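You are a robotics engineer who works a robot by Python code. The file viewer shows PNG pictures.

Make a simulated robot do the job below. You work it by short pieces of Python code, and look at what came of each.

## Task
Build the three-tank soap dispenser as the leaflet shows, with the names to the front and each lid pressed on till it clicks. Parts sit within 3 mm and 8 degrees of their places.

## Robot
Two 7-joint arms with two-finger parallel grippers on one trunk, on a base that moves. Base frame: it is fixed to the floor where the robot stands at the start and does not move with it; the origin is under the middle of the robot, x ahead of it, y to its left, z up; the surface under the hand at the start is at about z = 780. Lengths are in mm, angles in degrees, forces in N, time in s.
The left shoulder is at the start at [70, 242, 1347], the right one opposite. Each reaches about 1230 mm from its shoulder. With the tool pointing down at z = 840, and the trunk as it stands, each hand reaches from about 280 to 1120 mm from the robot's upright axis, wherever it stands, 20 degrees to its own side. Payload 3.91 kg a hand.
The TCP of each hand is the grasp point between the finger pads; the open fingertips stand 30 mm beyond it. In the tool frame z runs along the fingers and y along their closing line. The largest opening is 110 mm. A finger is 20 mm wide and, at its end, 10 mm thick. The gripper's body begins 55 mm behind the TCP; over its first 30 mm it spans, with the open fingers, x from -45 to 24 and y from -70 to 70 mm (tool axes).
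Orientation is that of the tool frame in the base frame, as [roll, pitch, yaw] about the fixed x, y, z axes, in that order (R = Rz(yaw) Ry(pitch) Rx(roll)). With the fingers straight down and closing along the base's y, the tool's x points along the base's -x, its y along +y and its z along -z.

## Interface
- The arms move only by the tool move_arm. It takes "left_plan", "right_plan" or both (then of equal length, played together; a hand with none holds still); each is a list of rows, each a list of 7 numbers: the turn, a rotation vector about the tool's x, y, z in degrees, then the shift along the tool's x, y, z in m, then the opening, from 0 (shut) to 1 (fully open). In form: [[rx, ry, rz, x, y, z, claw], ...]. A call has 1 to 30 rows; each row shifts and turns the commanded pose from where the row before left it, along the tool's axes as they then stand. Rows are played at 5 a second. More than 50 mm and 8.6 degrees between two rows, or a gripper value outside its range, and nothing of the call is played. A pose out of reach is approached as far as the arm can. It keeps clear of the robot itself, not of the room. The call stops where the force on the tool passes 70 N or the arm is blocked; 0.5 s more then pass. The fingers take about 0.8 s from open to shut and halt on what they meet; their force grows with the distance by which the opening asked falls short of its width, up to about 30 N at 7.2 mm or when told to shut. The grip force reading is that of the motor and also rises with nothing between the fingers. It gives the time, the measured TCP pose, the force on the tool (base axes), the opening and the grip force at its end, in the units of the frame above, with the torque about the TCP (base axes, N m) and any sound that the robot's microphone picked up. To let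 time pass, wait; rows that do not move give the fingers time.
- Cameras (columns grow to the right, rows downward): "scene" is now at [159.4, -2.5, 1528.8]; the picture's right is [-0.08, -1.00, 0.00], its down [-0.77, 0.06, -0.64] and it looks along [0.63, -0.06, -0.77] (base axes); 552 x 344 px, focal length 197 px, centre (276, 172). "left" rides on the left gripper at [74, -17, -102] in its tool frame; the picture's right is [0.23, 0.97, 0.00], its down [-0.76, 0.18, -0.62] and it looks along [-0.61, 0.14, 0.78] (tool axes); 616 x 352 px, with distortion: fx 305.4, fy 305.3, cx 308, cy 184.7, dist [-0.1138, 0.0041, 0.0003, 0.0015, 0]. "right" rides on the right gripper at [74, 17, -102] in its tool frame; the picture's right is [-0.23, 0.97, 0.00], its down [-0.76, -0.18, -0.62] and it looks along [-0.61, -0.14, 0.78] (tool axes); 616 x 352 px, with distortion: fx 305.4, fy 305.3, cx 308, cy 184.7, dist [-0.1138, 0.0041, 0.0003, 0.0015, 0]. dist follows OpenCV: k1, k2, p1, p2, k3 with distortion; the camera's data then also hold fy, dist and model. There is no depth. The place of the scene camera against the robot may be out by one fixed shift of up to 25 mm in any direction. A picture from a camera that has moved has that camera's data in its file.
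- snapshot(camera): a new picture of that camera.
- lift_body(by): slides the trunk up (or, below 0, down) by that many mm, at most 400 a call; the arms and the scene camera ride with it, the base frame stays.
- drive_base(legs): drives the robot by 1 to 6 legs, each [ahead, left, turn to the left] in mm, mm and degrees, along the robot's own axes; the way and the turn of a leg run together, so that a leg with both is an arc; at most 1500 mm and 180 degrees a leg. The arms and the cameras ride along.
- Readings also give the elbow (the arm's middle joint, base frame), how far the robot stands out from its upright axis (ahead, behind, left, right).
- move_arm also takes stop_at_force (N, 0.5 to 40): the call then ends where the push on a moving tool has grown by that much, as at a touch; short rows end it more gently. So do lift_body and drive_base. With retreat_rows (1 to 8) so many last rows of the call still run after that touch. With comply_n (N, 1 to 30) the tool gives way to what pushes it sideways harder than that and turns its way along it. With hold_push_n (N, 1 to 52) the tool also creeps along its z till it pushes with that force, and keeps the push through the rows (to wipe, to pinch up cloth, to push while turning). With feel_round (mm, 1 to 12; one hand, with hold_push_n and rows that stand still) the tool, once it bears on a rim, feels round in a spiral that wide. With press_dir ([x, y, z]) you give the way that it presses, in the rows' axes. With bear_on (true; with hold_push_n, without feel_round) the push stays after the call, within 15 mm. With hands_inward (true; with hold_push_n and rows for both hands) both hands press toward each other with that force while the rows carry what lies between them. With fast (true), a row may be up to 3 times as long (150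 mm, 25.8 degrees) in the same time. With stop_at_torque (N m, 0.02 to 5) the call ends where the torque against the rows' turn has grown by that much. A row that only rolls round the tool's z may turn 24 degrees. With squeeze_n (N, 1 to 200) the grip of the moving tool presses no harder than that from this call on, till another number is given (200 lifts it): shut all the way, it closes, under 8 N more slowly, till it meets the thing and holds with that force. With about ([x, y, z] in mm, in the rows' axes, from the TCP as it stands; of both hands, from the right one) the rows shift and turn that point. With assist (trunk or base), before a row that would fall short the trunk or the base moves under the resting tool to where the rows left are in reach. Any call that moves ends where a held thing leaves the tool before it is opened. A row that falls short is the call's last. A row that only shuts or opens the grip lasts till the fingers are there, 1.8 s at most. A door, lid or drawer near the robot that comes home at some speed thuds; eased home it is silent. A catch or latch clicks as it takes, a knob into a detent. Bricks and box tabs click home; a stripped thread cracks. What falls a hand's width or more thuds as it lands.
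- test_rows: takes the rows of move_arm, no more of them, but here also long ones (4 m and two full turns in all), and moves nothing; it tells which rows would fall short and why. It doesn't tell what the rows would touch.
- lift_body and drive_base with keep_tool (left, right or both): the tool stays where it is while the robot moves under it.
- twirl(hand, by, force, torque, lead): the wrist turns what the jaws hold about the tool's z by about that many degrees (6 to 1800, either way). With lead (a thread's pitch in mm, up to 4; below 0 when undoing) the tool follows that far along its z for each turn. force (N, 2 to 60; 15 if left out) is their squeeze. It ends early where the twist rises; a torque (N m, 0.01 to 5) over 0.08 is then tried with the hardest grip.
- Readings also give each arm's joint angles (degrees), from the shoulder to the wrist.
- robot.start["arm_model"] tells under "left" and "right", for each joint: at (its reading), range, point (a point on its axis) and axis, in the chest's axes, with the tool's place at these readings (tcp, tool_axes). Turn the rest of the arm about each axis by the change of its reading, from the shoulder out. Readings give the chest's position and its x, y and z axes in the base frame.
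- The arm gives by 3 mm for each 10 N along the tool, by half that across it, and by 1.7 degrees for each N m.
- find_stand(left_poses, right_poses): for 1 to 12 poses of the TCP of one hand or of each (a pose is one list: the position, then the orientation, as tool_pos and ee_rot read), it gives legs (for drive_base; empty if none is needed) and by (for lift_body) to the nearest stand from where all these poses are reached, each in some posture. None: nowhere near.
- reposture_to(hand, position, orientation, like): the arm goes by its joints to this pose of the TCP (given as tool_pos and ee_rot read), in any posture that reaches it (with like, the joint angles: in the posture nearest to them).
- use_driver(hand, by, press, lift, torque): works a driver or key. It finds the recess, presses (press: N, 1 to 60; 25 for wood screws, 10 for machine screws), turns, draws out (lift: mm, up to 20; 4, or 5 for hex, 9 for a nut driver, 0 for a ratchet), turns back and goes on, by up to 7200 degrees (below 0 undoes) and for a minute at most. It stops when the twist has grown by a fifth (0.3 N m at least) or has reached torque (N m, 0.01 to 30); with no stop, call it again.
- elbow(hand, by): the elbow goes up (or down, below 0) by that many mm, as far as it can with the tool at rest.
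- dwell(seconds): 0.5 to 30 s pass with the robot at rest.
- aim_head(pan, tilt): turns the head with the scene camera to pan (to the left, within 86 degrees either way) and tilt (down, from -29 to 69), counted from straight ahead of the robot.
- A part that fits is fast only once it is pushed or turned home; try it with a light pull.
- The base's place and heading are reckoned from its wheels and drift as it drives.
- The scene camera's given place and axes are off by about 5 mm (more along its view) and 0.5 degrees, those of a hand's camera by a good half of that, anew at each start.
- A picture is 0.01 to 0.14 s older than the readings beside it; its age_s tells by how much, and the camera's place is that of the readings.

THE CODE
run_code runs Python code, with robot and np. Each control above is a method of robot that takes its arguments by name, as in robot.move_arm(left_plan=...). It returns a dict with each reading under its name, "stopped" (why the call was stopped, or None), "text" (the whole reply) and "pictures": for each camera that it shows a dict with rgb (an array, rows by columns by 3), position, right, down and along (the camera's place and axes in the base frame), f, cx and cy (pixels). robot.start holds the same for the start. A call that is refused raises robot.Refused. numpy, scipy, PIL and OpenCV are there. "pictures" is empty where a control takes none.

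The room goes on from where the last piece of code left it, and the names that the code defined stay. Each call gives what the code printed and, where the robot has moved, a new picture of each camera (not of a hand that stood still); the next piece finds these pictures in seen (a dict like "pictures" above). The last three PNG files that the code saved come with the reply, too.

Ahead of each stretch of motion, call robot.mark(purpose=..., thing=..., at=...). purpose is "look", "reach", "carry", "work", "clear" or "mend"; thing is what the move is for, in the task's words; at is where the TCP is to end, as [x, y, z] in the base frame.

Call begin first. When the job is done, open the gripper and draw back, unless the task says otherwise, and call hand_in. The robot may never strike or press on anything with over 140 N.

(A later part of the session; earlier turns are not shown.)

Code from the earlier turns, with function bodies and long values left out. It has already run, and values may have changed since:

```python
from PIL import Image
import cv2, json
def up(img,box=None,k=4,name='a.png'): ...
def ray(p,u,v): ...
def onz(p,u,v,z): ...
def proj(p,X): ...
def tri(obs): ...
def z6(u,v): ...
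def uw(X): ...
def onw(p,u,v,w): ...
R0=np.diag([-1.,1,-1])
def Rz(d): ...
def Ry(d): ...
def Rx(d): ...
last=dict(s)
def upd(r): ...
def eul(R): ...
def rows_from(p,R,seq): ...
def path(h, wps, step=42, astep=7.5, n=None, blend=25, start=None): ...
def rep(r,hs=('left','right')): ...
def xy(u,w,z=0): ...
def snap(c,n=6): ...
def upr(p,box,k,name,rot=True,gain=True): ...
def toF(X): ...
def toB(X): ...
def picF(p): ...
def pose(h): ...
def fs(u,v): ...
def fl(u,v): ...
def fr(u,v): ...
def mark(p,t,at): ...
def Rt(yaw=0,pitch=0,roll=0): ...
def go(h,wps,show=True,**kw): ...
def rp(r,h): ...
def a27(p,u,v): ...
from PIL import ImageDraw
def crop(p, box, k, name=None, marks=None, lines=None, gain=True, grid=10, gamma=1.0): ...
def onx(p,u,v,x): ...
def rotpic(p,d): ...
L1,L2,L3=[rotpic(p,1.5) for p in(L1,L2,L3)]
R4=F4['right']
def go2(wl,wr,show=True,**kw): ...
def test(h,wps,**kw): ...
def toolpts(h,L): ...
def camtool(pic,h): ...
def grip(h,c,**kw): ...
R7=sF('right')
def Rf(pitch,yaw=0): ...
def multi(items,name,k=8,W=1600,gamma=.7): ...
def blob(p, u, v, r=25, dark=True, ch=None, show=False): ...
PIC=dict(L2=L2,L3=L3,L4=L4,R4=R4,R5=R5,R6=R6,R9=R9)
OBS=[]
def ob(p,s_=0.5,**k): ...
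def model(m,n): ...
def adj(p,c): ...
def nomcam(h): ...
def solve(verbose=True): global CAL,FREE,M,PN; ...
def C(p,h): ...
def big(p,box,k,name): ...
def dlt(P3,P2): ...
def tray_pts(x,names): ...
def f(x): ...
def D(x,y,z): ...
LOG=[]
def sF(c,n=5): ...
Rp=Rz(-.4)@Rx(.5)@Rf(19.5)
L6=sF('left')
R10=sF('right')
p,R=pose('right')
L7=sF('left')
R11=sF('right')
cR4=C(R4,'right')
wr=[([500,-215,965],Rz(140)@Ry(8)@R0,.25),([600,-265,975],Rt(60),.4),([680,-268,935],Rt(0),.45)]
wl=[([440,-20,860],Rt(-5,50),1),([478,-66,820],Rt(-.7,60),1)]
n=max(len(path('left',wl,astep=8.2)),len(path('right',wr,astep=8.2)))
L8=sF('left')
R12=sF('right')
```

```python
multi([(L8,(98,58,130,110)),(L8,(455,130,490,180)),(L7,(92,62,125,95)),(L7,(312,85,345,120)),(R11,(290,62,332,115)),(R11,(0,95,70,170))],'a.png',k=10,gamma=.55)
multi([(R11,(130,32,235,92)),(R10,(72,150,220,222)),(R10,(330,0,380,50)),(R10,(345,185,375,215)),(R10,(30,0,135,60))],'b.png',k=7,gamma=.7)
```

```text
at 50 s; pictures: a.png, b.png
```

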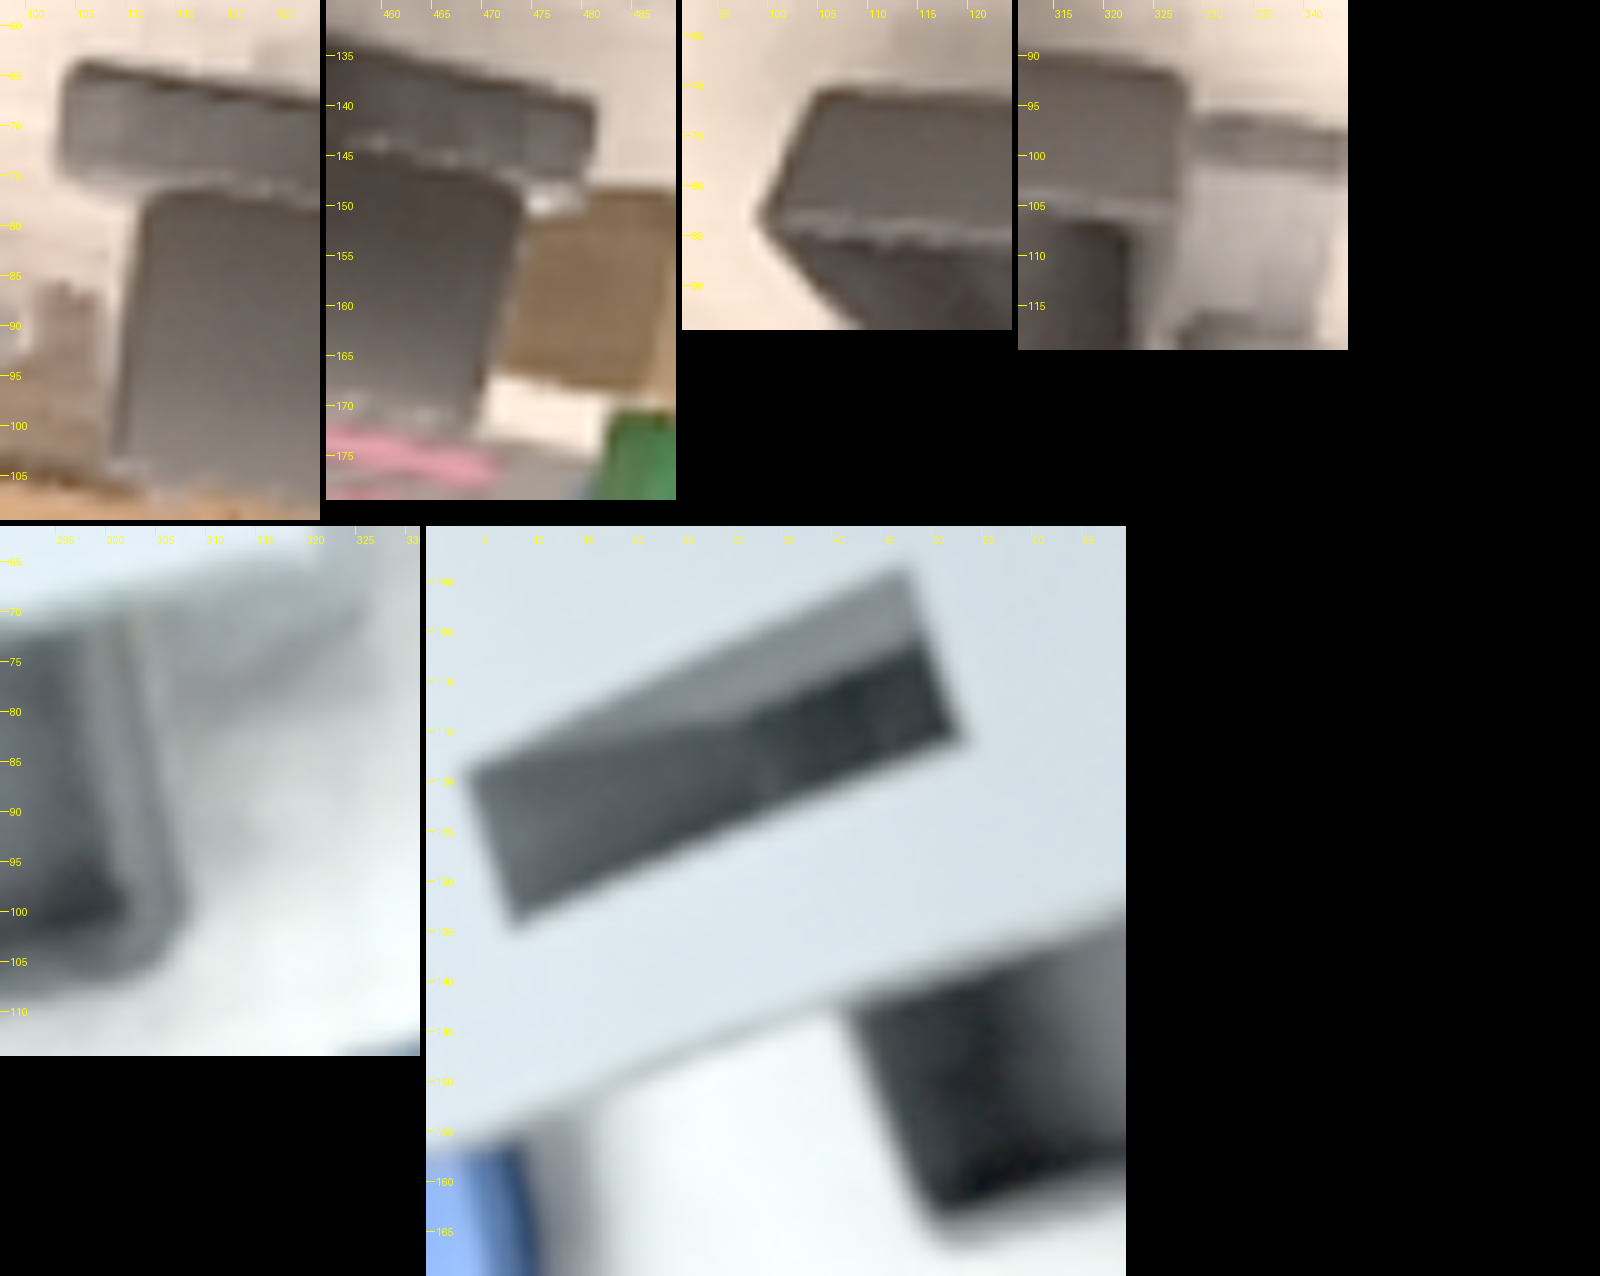

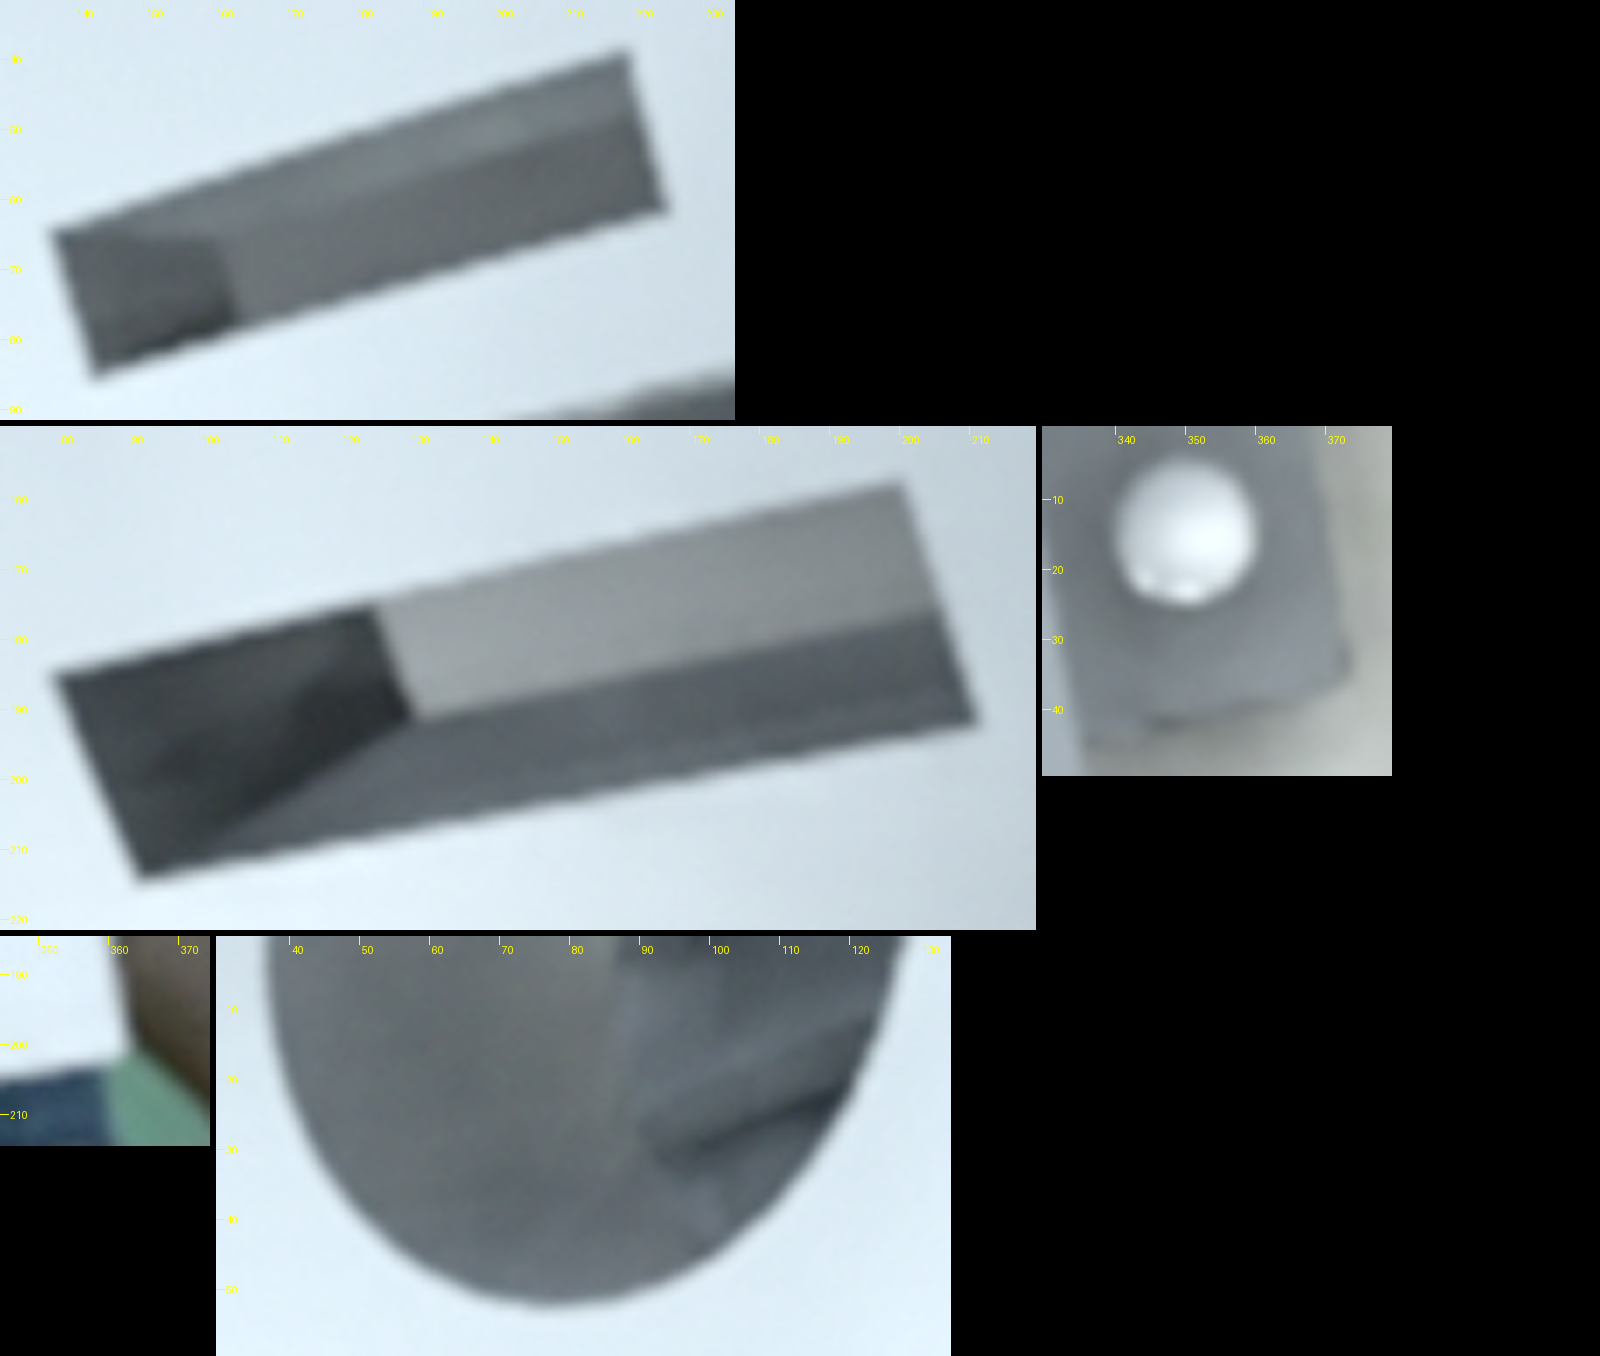

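```python
PIC.update(L8=L8,R10=R10,R11=R11,R12=R12)
ob('L8',apFRb=(104.3,63.3),apFR=(102.8,75),apFLb=(481.8,139.3),apFL=(480.4,148.3),uFRb=(112,75.8),uFRt=(108.2,104.6),uFLb=(475,148.5),uFLt=(469.3,172.5))
ob('L4',uFRb=(104.7,70.2),uFRt=(98.8,83),uFLb=(328.7,91.6),uFLt=(327.5,105.3))
ob('R11',.8,sR_bl=(134.6,64.4),sR_br=(217.6,38.2),sR_fr=(223.6,62.2),sR_fl=(141,86),sM_bl=(2.5,118.7),sM_br=(47,98),sM_fr=(53.2,116.2),sM_fl=(7.3,135.2),uFRt=(308,105.3),uFLt=(49.5,167))
ob('R10',1.0,sR_bl=(78.5,184.8),sR_br=(200.6,157.2),sR_fr=(211.6,192.5),sR_fl=(90.8,214.8),shFR=(364.3,202.3),scR=(350,14.7))
ob('R12',pin3t=(460.6,164.3),pin3b=(448,145.7),pin2t=(179.8,26.7),rackFL=(353,58),rackBL=(360.5,115.7),w1=(310.5,113.5),w3=(165,145.5),pin1t=(292.8,35),pin1b=(294.5,24),pin2b=(195,18))
ob('R4',w1=(293.8,133.7),pin1t=(283.8,90),pin1b=(285.5,81),pin2b=(227.5,76.5),w3=(209.5,150.5))
solve()
def inD(X): return (np.array(X)-[M['x0'],M['y0'],M['z0']])@Rz(M['yaw'])
for k in('uFRb','uFRt','uFLb','uFLt'): print(k,inD(FREE[k]))
print(LOG)
```

```text
cost 71.73665910081331 {'x0': np.float64(590.0), 'y0': np.float64(-66.1), 'z0': np.float64(891.6), 'yaw': np.float64(-0.7), 'pit': np.float64(75.0), 'sx': np.float64(-41.1), 'sl': np.float64(15.6), 'sw': np.float64(3.7), 'fx': np.float64(-52.2), 'hw': np.float64(119.9), 'az': np.float64(-106.2), 'tz': np.float64(-112.5), 'rx': np.float64(-29.7), 'ri': np.float64(107.7), 'rz': np.float64(-95.7), 'bx': np.float64(29.6), 'scy': np.float64(132.4), 'scx': np.float64(-0.0), 'scz': np.float64(-106.4), 'ax': np.float64(-51.1)}
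{'left': [1.64, -0.89, 2.85, -0.04, 0.18, 0.44], 'right': [-3.07, 2.49, -4.35, 0.09, 0.07, 0.34]} [ 9.7 29.8  1.1]
{'grateBR': [563.2, 271.9, 781.9], 'leafBR': [664.5, 88.0, 782.2], 'lotTR': [601.0, 174.2, 825.4], 'pin1b': [644.8, -274.2, 793.1], 'pin1t': [647.5, -275.2, 818.4], 'pin2b': [621.3, -347.4, 790.0], 'pin2t': [621.4, -348.7, 819.9], 'pin3b': [787.0, -154.2, 786.4], 'pin3t': [786.7, -154.7, 819.4], 'rackBL': [721.3, -237.8, 814.0], 'rackFL': [673.5, -237.0, 814.8], 'shTR': [600.1, 240.5, 827.6], 'soapTL': [598.0, 157.0, 827.6], 'soapTR': [599.6, 105.7, 827.3], 'tBL': [730.7, 40.0, 796.7], 'tBR': [755.4, -162.7, 796.6], 'tFL': [680.3, 31.9, 799.6], 'tFR': [703.9, -168.6, 796.3], 'uFLb': [523.5, 39.1, 787.6], 'uFLt': [523.1, 39.0, 802.3], 'uFRb': [520.6, -170.1, 787.2], 'uFRt': [519.6, -169.5, 802.4], 'w1': [693.4, -273.4, 850.7], 'w3': [698.0, -393.9, 837.7]}
{'L2': [-0.1, 0.8, -0.1], 'L3': [-0.2, -0.1, 0.2], 'L4': [0.1, 0.4, 0.3], 'R4': [0.4, -0.4, -0.0], 'R5': [0.5, 0.8, -0.3], 'R6': [-0.3, 0.1, -0.1], 'R9': [0.4, 0.1, 0.1], 'L8': [-0.2, -0.9, -0.7], 'R10': [-0.9, -0.6, 0.2], 'R11': [0.9, -0.2, -0.1], 'R12': [-0.2, -0.2, -0.1]}
('L3', 'bRi', 158.5, 93, 0.5) [ 3.4 -0.4]
uFRb [ -68.1 -104.8 -104.4]
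uFRt [ -69.2 -104.2  -89.2]
uFLb [ -67.7  104.4 -104. ]
uFLt [-68.1 104.3 -89.3]
[('left', array([  74.2,  -15.3, -101.4])), ('right', array([  71.4,   18.5, -102.3])), ('left', array([  75.2,  -15.1, -100.2])), ('right', array([  72.3,   17.7, -101.3])), ('left', array([  74.3,  -17.1, -101.1])), ('right', array([  72.8,   17.8, -102.5]))]
at 50 s; pictures: none, as the robot has not moved
```

```python
mark('work','drip tray',[535,-66,813])
Rq=Rt(-.7,60)
r=go('left',[([488,-65.3,812.5],Rq,1),([532,-65.7,812.5],Rq,1)],stop_at_force=6,step=5,blend=3)
L9=sF('left');crop(L9,(60,30,560,260),3.2,'a.png',gamma=.5,grid=20)
```

```text
t=52.9 stop=None left [532.7 -65.9 811.7] [ -0.6 -60.1  -0. ] F [0.2 0.  0.4] T [-0.02, -0.04, -0.01] w 109.8 g 0.0 q [22.5, 23.7, -82.0, 109.5, -34.6, -81.4, 86.4]
  | left joints allow a turn about the tool's z of: [320.0, -120.0]
at 53 s; pictures: scene, right, left, a.png
```

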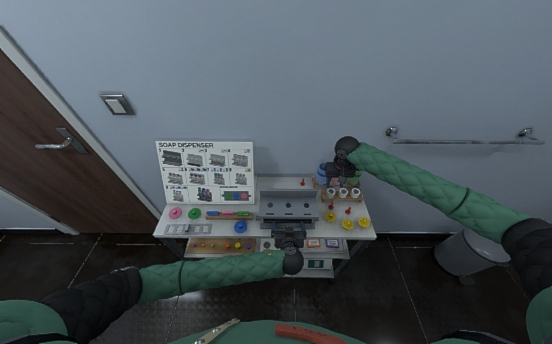

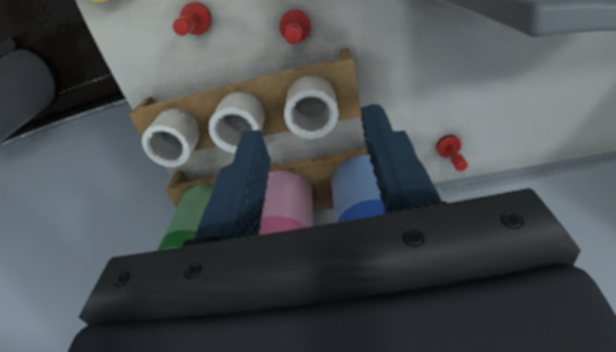

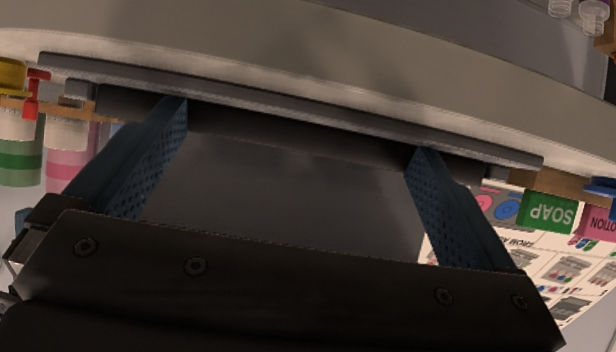

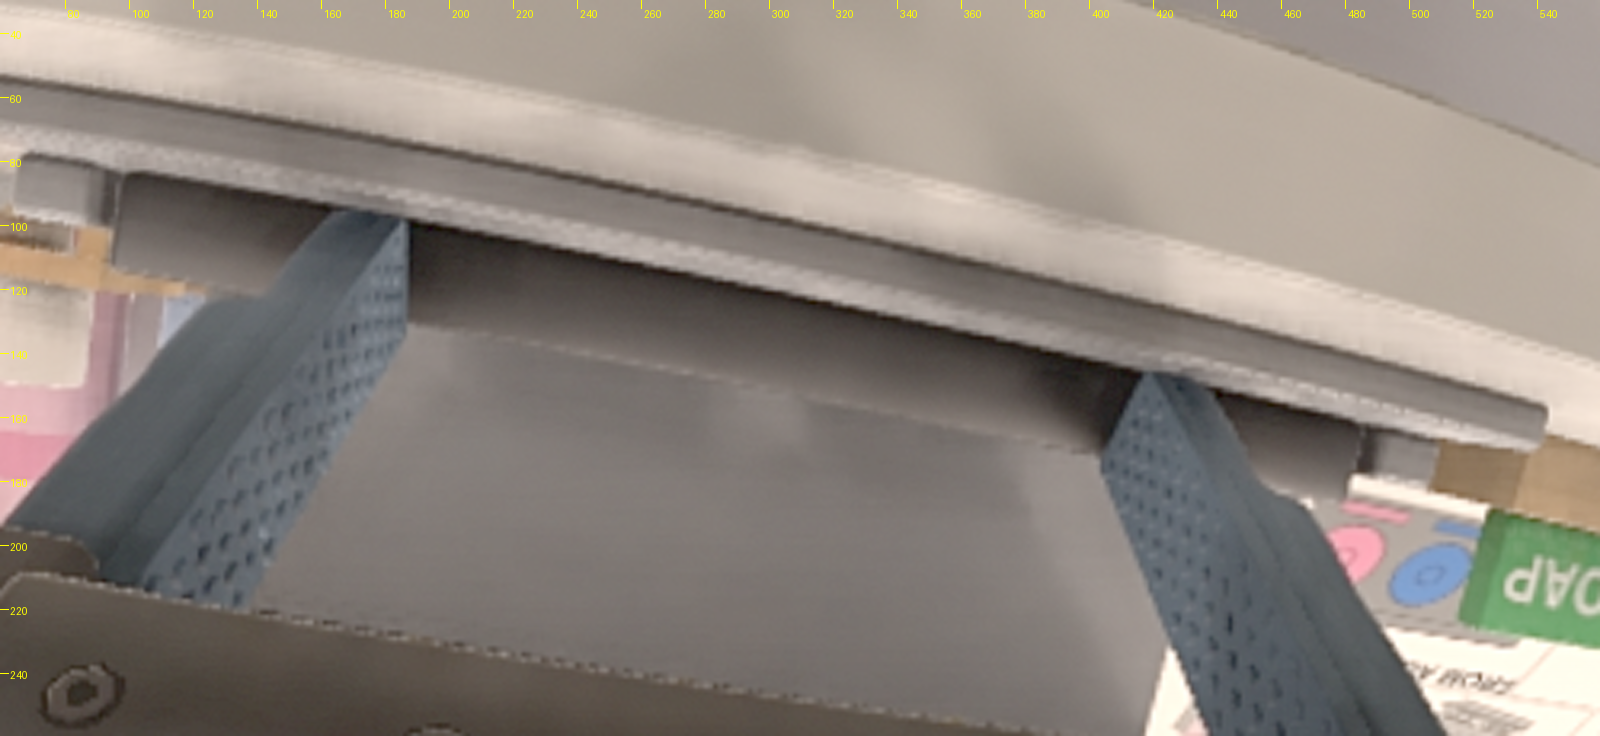

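```python
multi([(L9,(35,45,110,120)),(L9,(472,148,548,195))],'a.png',k=10,gamma=.55)
```

```text
at 53 s; pictures: a.png
```

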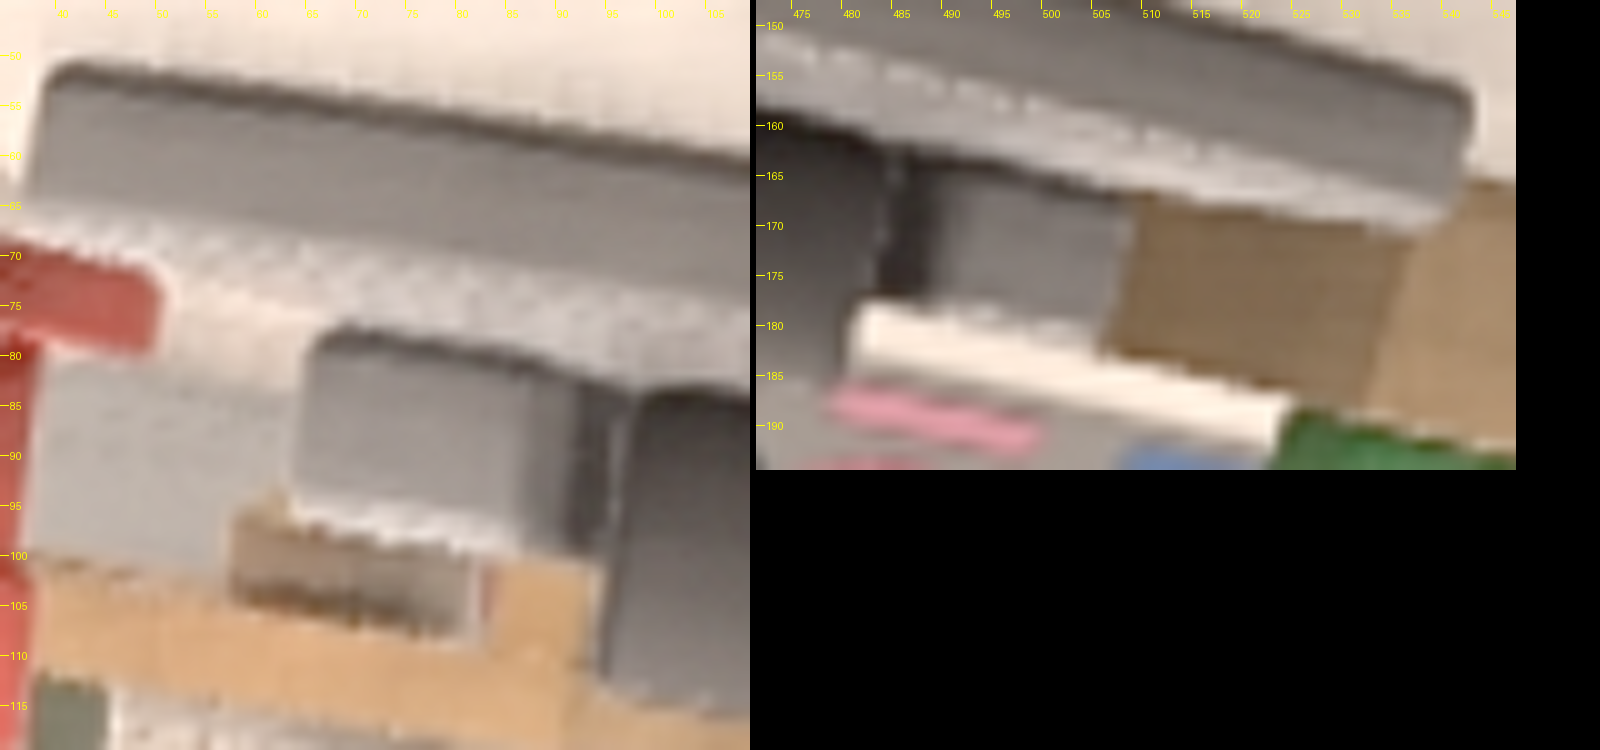

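```python
def pairdepth(p,a,b,hw):
    def f(x): return inD(onx(p,*a,x)),inD(onx(p,*b,x))
    from scipy.optimize import brentq
    x=brentq(lambda x:f(x)[1][1]-f(x)[0][1]-2*hw,480,660);A,B=f(x);return np.round([(A[0]+B[0])/2,(A[1]+B[1])/2,A[2],B[2]],2).tolist()
c9=C(L9,'left');c8=C(L8,'left')
print('L9 apron',pairdepth(c9,(37.7,59),(542.6,160),120),'rails',pairdepth(c9,(64,88),(508,174),120))
print('L8 apron',pairdepth(c8,(103.4,69),(481.2,143.5),120))
for hw in(104,104.5,105): print(hw,'L9 tray',pairdepth(c9,(95.3,100),(483.4,171),hw),'L8 tray',pairdepth(c8,(110,90),(472.2,160),hw))
```

```text
L9 apron [-52.86, -0.21, -109.09, -110.62] rails [-31.07, 0.06, -99.21, -100.48]
L8 apron [-50.38, -0.1, -108.25, -108.64]
104 L9 tray [-29.33, 0.58, -95.92, -99.03] L8 tray [-68.09, -0.51, -95.79, -95.75]
104.5 L9 tray [-28.59, 0.66, -95.92, -99.05] L8 tray [-67.29, -0.45, -95.83, -95.79]
105 L9 tray [-27.85, 0.74, -95.93, -99.08] L8 tray [-66.49, -0.38, -95.88, -95.84]
at 53 s; pictures: none, as the robot has not moved
```

```python
r=upd(robot.move_arm(left_plan=[[0,0,0,*((pose('left')[1].T@Rz(-.7)@[1.8,0,0])/1000).tolist(),1]]));rp(r,'left')
L10=sF('left');multi([(L10,(35,45,110,120)),(L10,(472,148,548,195)),(L2,(425,0,616,85))],'a.png',k=8,gamma=.55)
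c2=C(L2,'left')
for uv in[(489,627),(82,495),(6,585)]: print(onz(*a27(c2,*uv),782.5))
```

```text
t=53.5 stop=None left [533.4 -65.1 812.2] [ -0.5 -60.1  -0. ] F [-0.7 -0.4  2. ] T [0.01, -0.02, -0.02] w 109.8 g 0.1 q [22.5, 23.7, -81.9, 109.4, -34.5, -81.3, 86.4]
  | left joints allow a turn about the tool's z of: [320.0, -120.0]
[562.1 271.5 782.5]
[558.1 466.1 782.5]
[509.8 466.6 782.5]
at 53 s; pictures: scene, a.png
```

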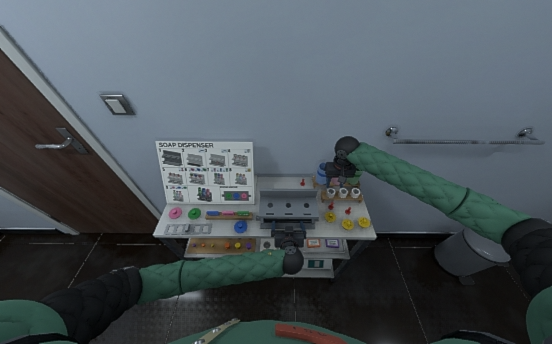

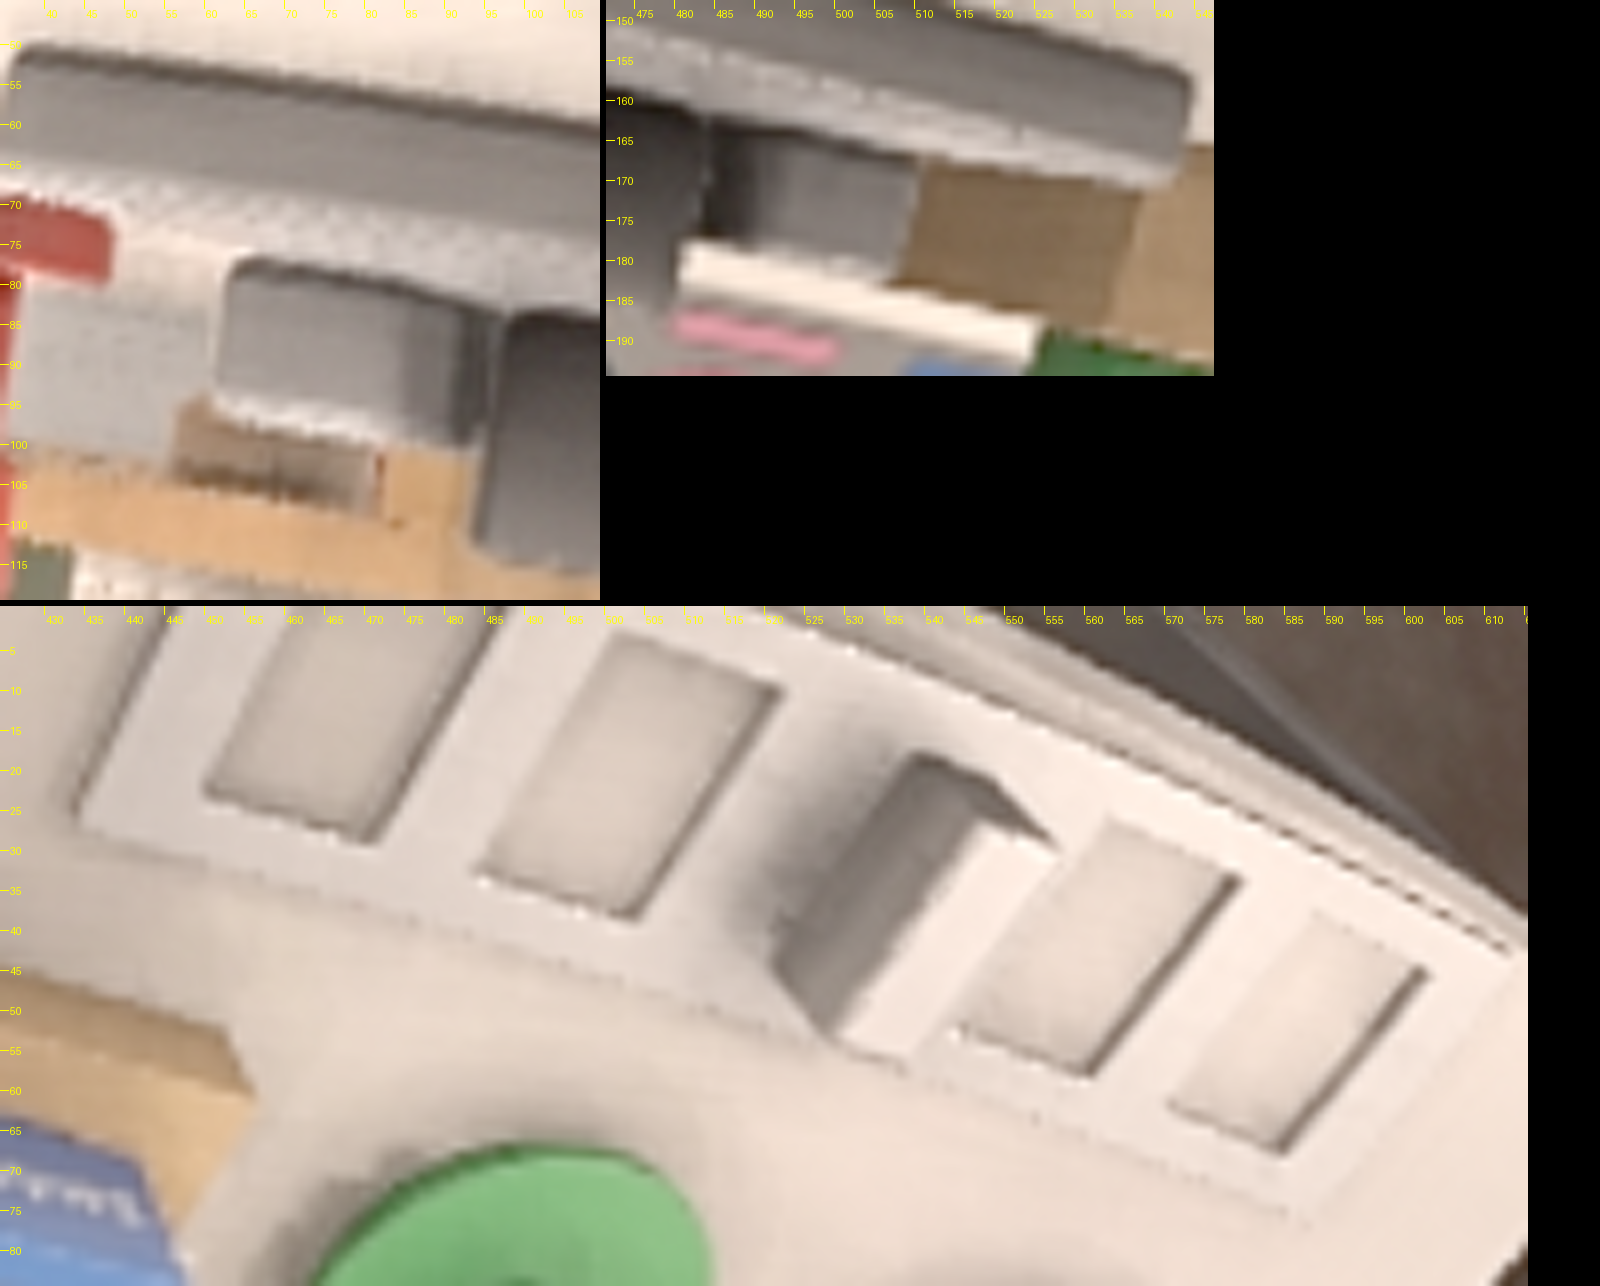

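```python
c10=C(L10,'left');print('rails',pairdepth(c10,(61.8,88),(509.8,174),120),'tray',pairdepth(c10,(94.8,100),(483.2,171),104.7))
mark('reach','grate',[510,369,815])
r=go('left',[([485,-62,832],Rq,.9),([460,30,865],Rt(0,52),.7),([470,369,865],Rt(0,47),.4)],blend=30)
L11=sF('left');crop(L11,(100,0,520,200),3.8,'a.png',gamma=.9,grid=20)
```

```text
rails [-28.16, -0.12, -97.66, -99.53] tray [-23.94, 0.47, -94.56, -97.9]
t=57.8 stop=None left [470.1 369.8 864.8] [ -0.2 -47.   -0. ] F [-0.5  0.1 -0.1] T [0.04, -0.03, -0.01] w 44.0 g 0.1 q [17.9, 74.3, -75.1, 129.9, -18.4, -55.2, 96.3]
  | left joints allow a turn about the tool's z of: [290.0, -190.0]
at 58 s; pictures: scene, left, a.png
```

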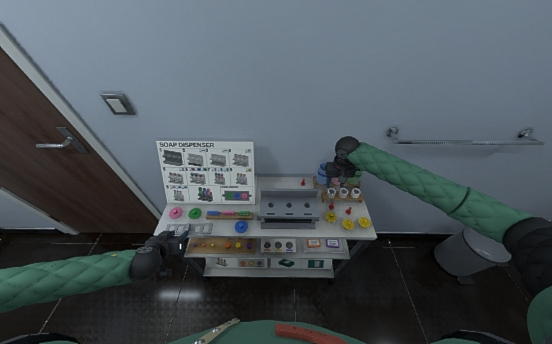

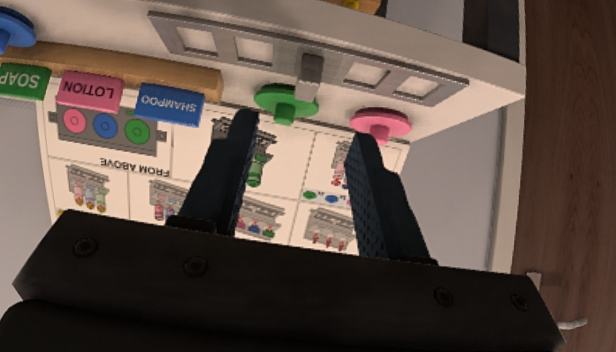

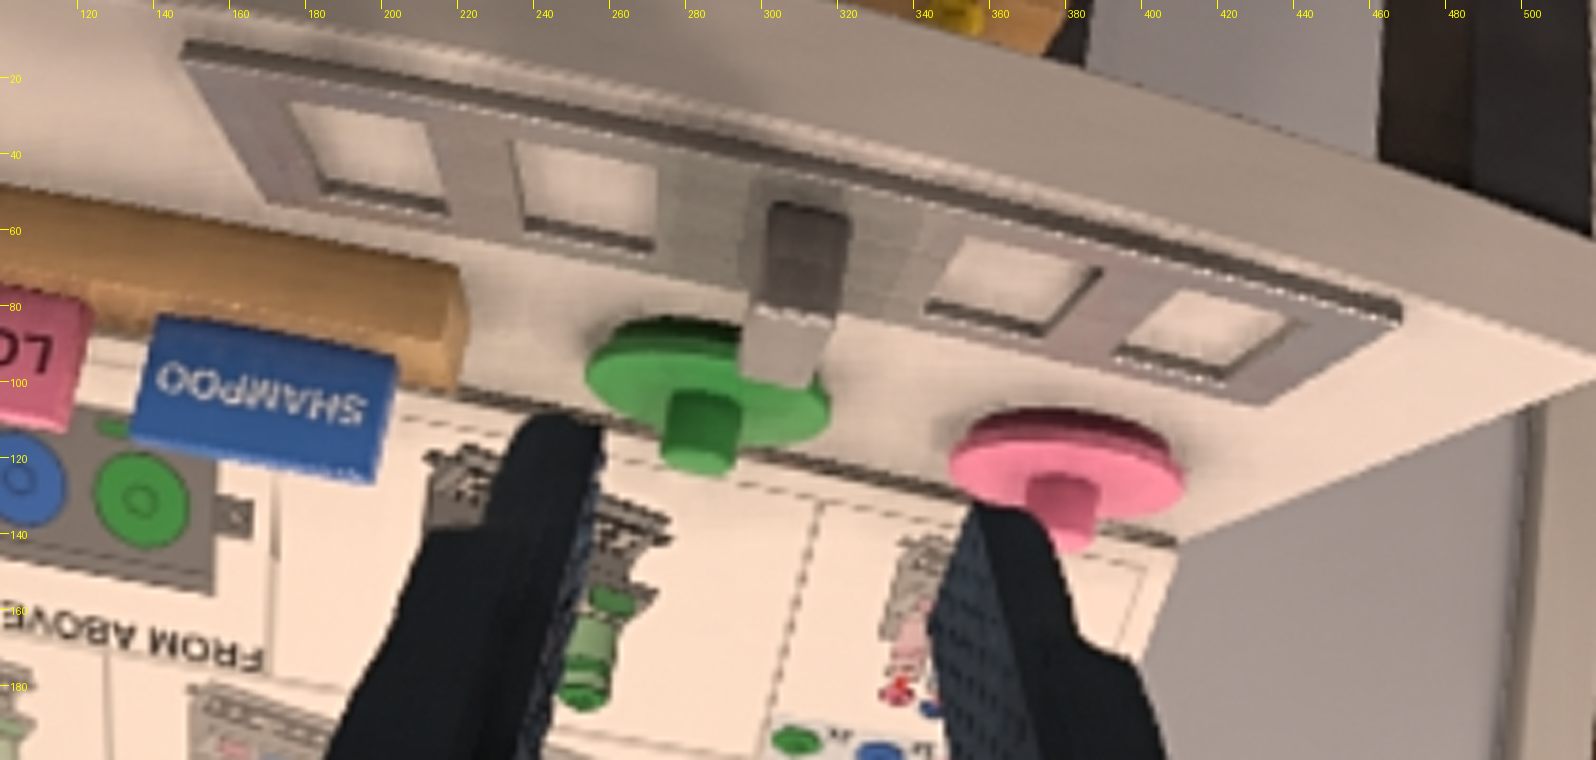

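```python
PIC.update(L11=L11)
ob('L11',.6,gBR=(170,53),gBL=(431.5,107),gFL=(469,85),gHfbr=(302,52.5),gHftr=(298.5,80),gHftl=(320,83.5),gHbtr=(294,98),gHbtl=(313,101.5),shTR=(138,84+0*1) )
OBS.pop()
ob('L2',.6,gBR=(434,27.5),gBL=(588,77),gFL=(613.7,43),gHfbr=(538.5,17.3),gHftr=(547,26),gHftl=(557,30),gHbtr=(528.5,54),gHbtl=(537.5,56))
ob('L11',1,shTR=(133.5,115.5),lotTR=(56.5,104))
solve(False)
for k in FREE:
    if k[0]=='g':print(k,FREE[k])
print(CAL,PN['L11'],PN['L2'])
c11=adj(L11,CAL['left']+PN['L11'])
print(onz(c11,147.3,15,FREE['gFL'][2]),onz(c11,148.3,9.7,779.5))
print('table edge',onz(c11,300,33,779.5))
```

```text
gBL [556.4 469.6 783.4]
gBR [561.8 271.  783.5]
gFL [508.6 467.2 784.2]
gHbtl [550.  376.7 802.4]
gHbtr [550.4 363.8 803.2]
gHfbr [520.  362.  785.3]
gHftl [520.  375.7 802.1]
gHftr [520.2 362.8 802.8]
grateBR [562.5 272.3 781.2]
{'left': array([ 1.1, -1. ,  3. ,  0. ,  0.4,  0.4]), 'right': array([-3.1,  2.2, -4. ,  0.1,  0.1,  0.3])} [ 0.1  0.1  0.4 -0.   0.  -0. ] [-0.1  0.7 -0.3 -0.   0.  -0. ]
[514.  270.6 784.2] [516.1 269.1 779.5]
table edge [509.3 358.2 779.5]
at 58 s; pictures: none, as the robot has not moved
```

```python
Rh=Rt(1.4,68);Cg=np.array([536,369.6,796.3]);Gg=Cg-30*Rh[:,2];print(Gg)
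w=[(Gg-22*Rh[:,2]+[0,0,8],Rh,.3),(Gg,Rh,.3)]
test('left',w)
r=go('left',w,step=20,blend=10)
L12=sF('left');c=C(L12,'left')
def box(c,dx,dy,z0,z1,yaw=0):
    P=[np.array([c[0],c[1],0])+Rz(yaw)@[a*dx,b*dy,0] for a,b in[(-1,-1),(-1,1),(1,1),(1,-1),(-1,-1)]]
    return [[p+[0,0,z] for p in P] for z in(z0,z1)]
crop(c,(200,60,420,220),6,'a.png',gamma=.7,lines=box([535.1,369.6],15,6.5,783.5,802.6,1.4))
```

```text
[508.2 368.9 807.5]
every row is in reach
t=59.6 stop=None left [506.7 368.9 808.7] [  0.6 -68.2   1. ] F [ 0.3 -0.5 -0.7] T [0.0, 0.0, 0.03] w 33.3 g 0.0 q [12.4, 65.5, -74.3, 117.0, -50.7, -59.2, 114.8]
  | left joints allow a turn about the tool's z of: [300.0, -60.0]
at 60 s; pictures: scene, left, a.png
```

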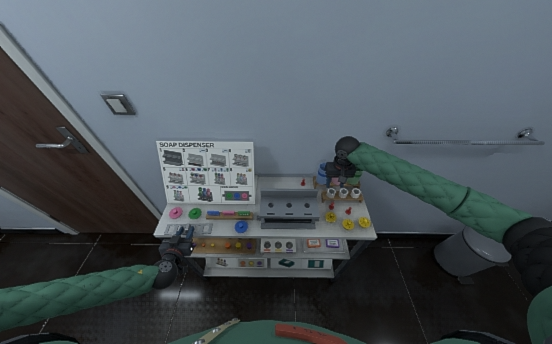

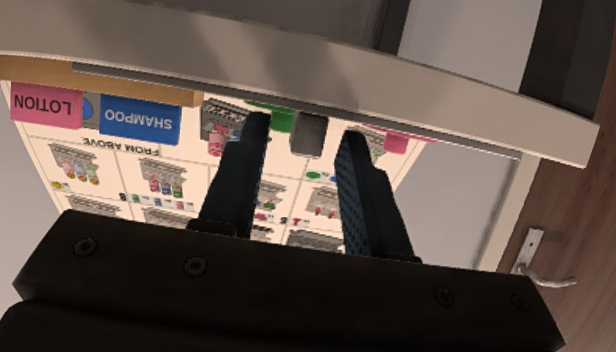

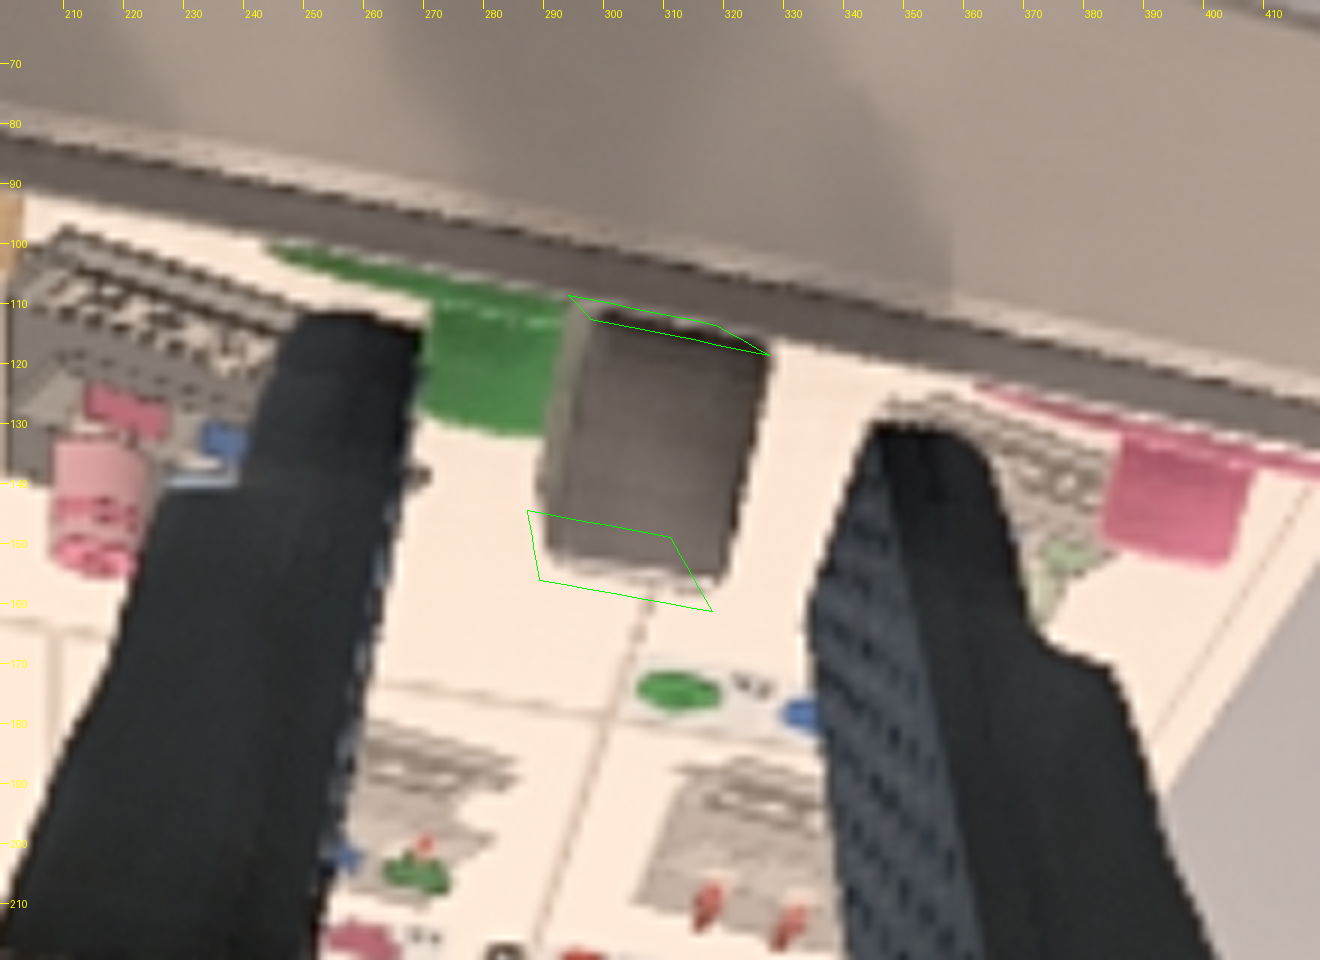

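```python
grip('left',0)
L13=sF('left')
mark('carry','grate',[564,-66,816])
Rk=Rt(-.7,68)
p,R=pose('left')
w=[(p+[0,0,22],Rh,0),([470,330,850],Rh,0),([465,-40,850],Rk,0),([495,-65.5,838],Rk,0)]
test('left',w)
r=go('left',w,blend=18)
L14=sF('left');crop(L14,(40,30,560,230),3,'a.png',gamma=.6,grid=20)
```

```text
t=60.2 stop=None left [508.  368.5 808.4] [  0.5 -68.2   1.1] F [ 0.3 -0.1 -0.2] T [0.0, 0.01, -0.03] w 12.8 g 29.8 q [12.4, 65.6, -74.2, 117.1, -50.6, -59.1, 114.8]
  | left joints allow a turn about the tool's z of: [300.0, -60.0]
every row is in reach
t=64.0 stop=None left [494.1 -66.3 837.7] [  0.3 -67.5  -0.8] F [ 0.1 -0.3 -1.3] T [-0.01, 0.02, 0.0] w 12.8 g 29.8 q [15.7, 23.6, -79.3, 112.4, -47.6, -81.0, 84.3]
  | left joints allow a turn about the tool's z of: [320.0, -110.0]
at 64 s; pictures: scene, left, a.png
```

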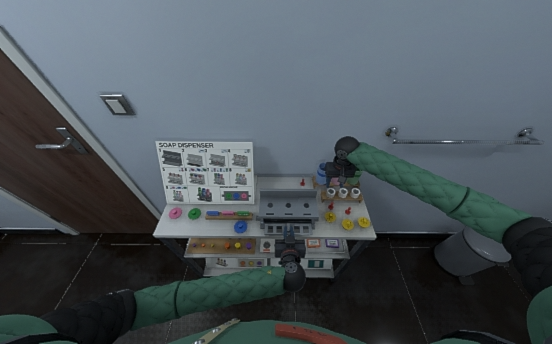

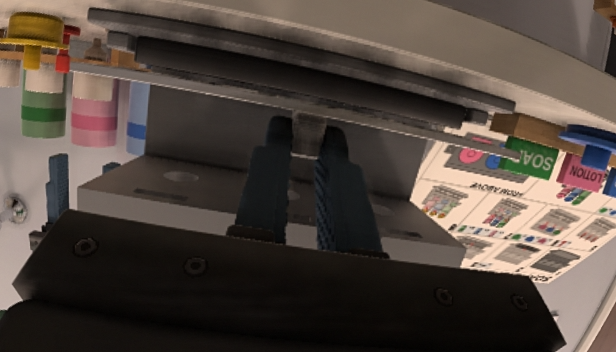

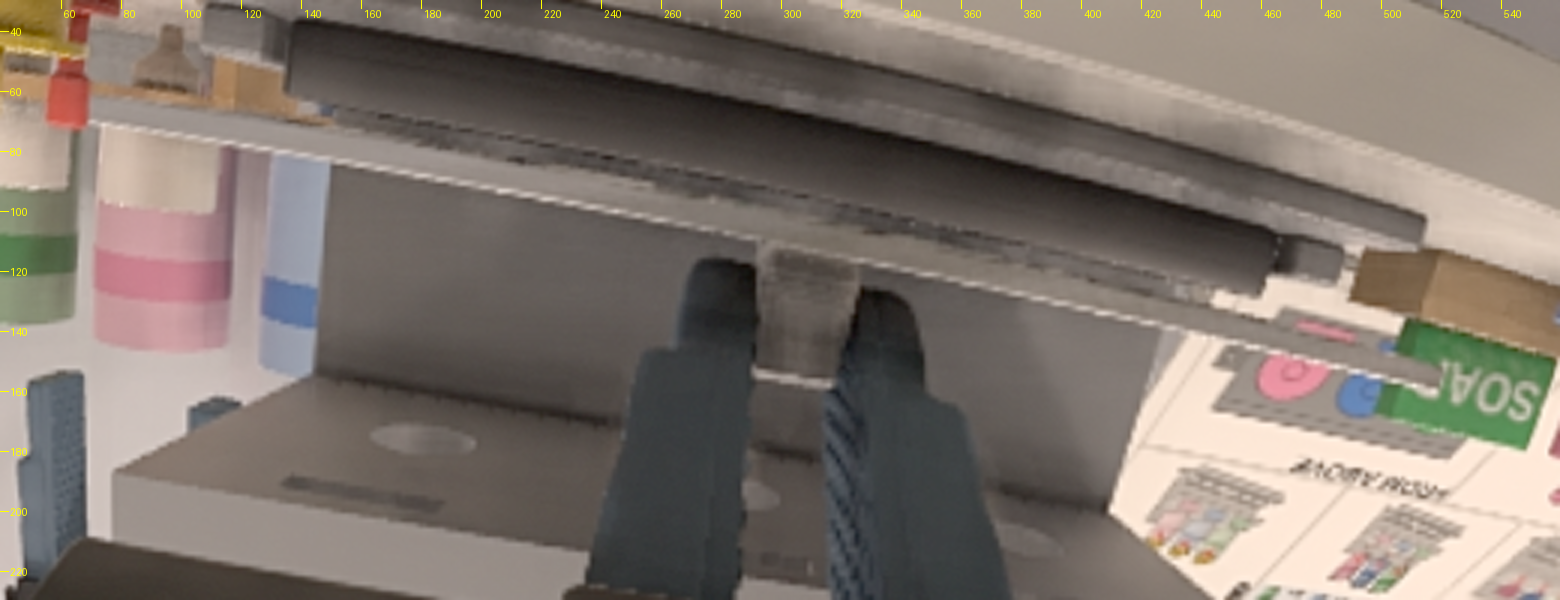

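```python
def rect(p,c,yaw,xr,yr,k,name=None,gamma=.5):
    # top view of the plane z=c[2]; picture right = -y, up = +x; ticks each 5 mm
    xs=np.arange(xr[1],xr[0],-1/k);ys=np.arange(yr[1],yr[0],-1/k);Y,X=np.meshgrid(ys,xs)
    Pw=np.c_[X.ravel(),Y.ravel(),0*X.ravel()]@Rz(yaw).T+c;uv=proj(p,Pw).astype(np.float32)
    A=cv2.remap(p['rgb'],uv[:,0].reshape(X.shape),uv[:,1].reshape(X.shape),cv2.INTER_CUBIC).astype(float)
    A=255*np.clip(A/np.percentile(A,99.5),0,1)**gamma;im=Image.fromarray(A.astype(np.uint8));d=ImageDraw.Draw(im)
    for x in range(int(np.ceil(xr[0]/5))*5,int(xr[1]),5): d.line([(0,(xr[1]-x)*k),(8,(xr[1]-x)*k)],fill=(255,0,0));d.text((10,(xr[1]-x)*k-5),str(x),fill=(255,0,0))
    for y in range(int(np.ceil(yr[0]/5))*5,int(yr[1]),5):
        d.line([((yr[1]-y)*k,0),((yr[1]-y)*k,8)],fill=(255,0,0))
        if y%10==0: d.text(((yr[1]-y)*k-5,10),str(y),fill=(255,0,0))
    if name: im.save(name)
    return im
rect(C(R7,'right'),[717.4,-65,796],7,(-40,40),(-115,115),7,'a.png')
rect(c11,[535.1,369.6,783.7],1.4,(-35,35),(-110,110),7,'b.png',gamma=1)
rect(adj(L2,CAL['left']+PN['L2']),[535.1,369.6,783.7],1.4,(-35,35),(-110,110),7,'c.png',gamma=1.5)
```

```text
at 64 s; pictures: a.png, b.png, c.png
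```

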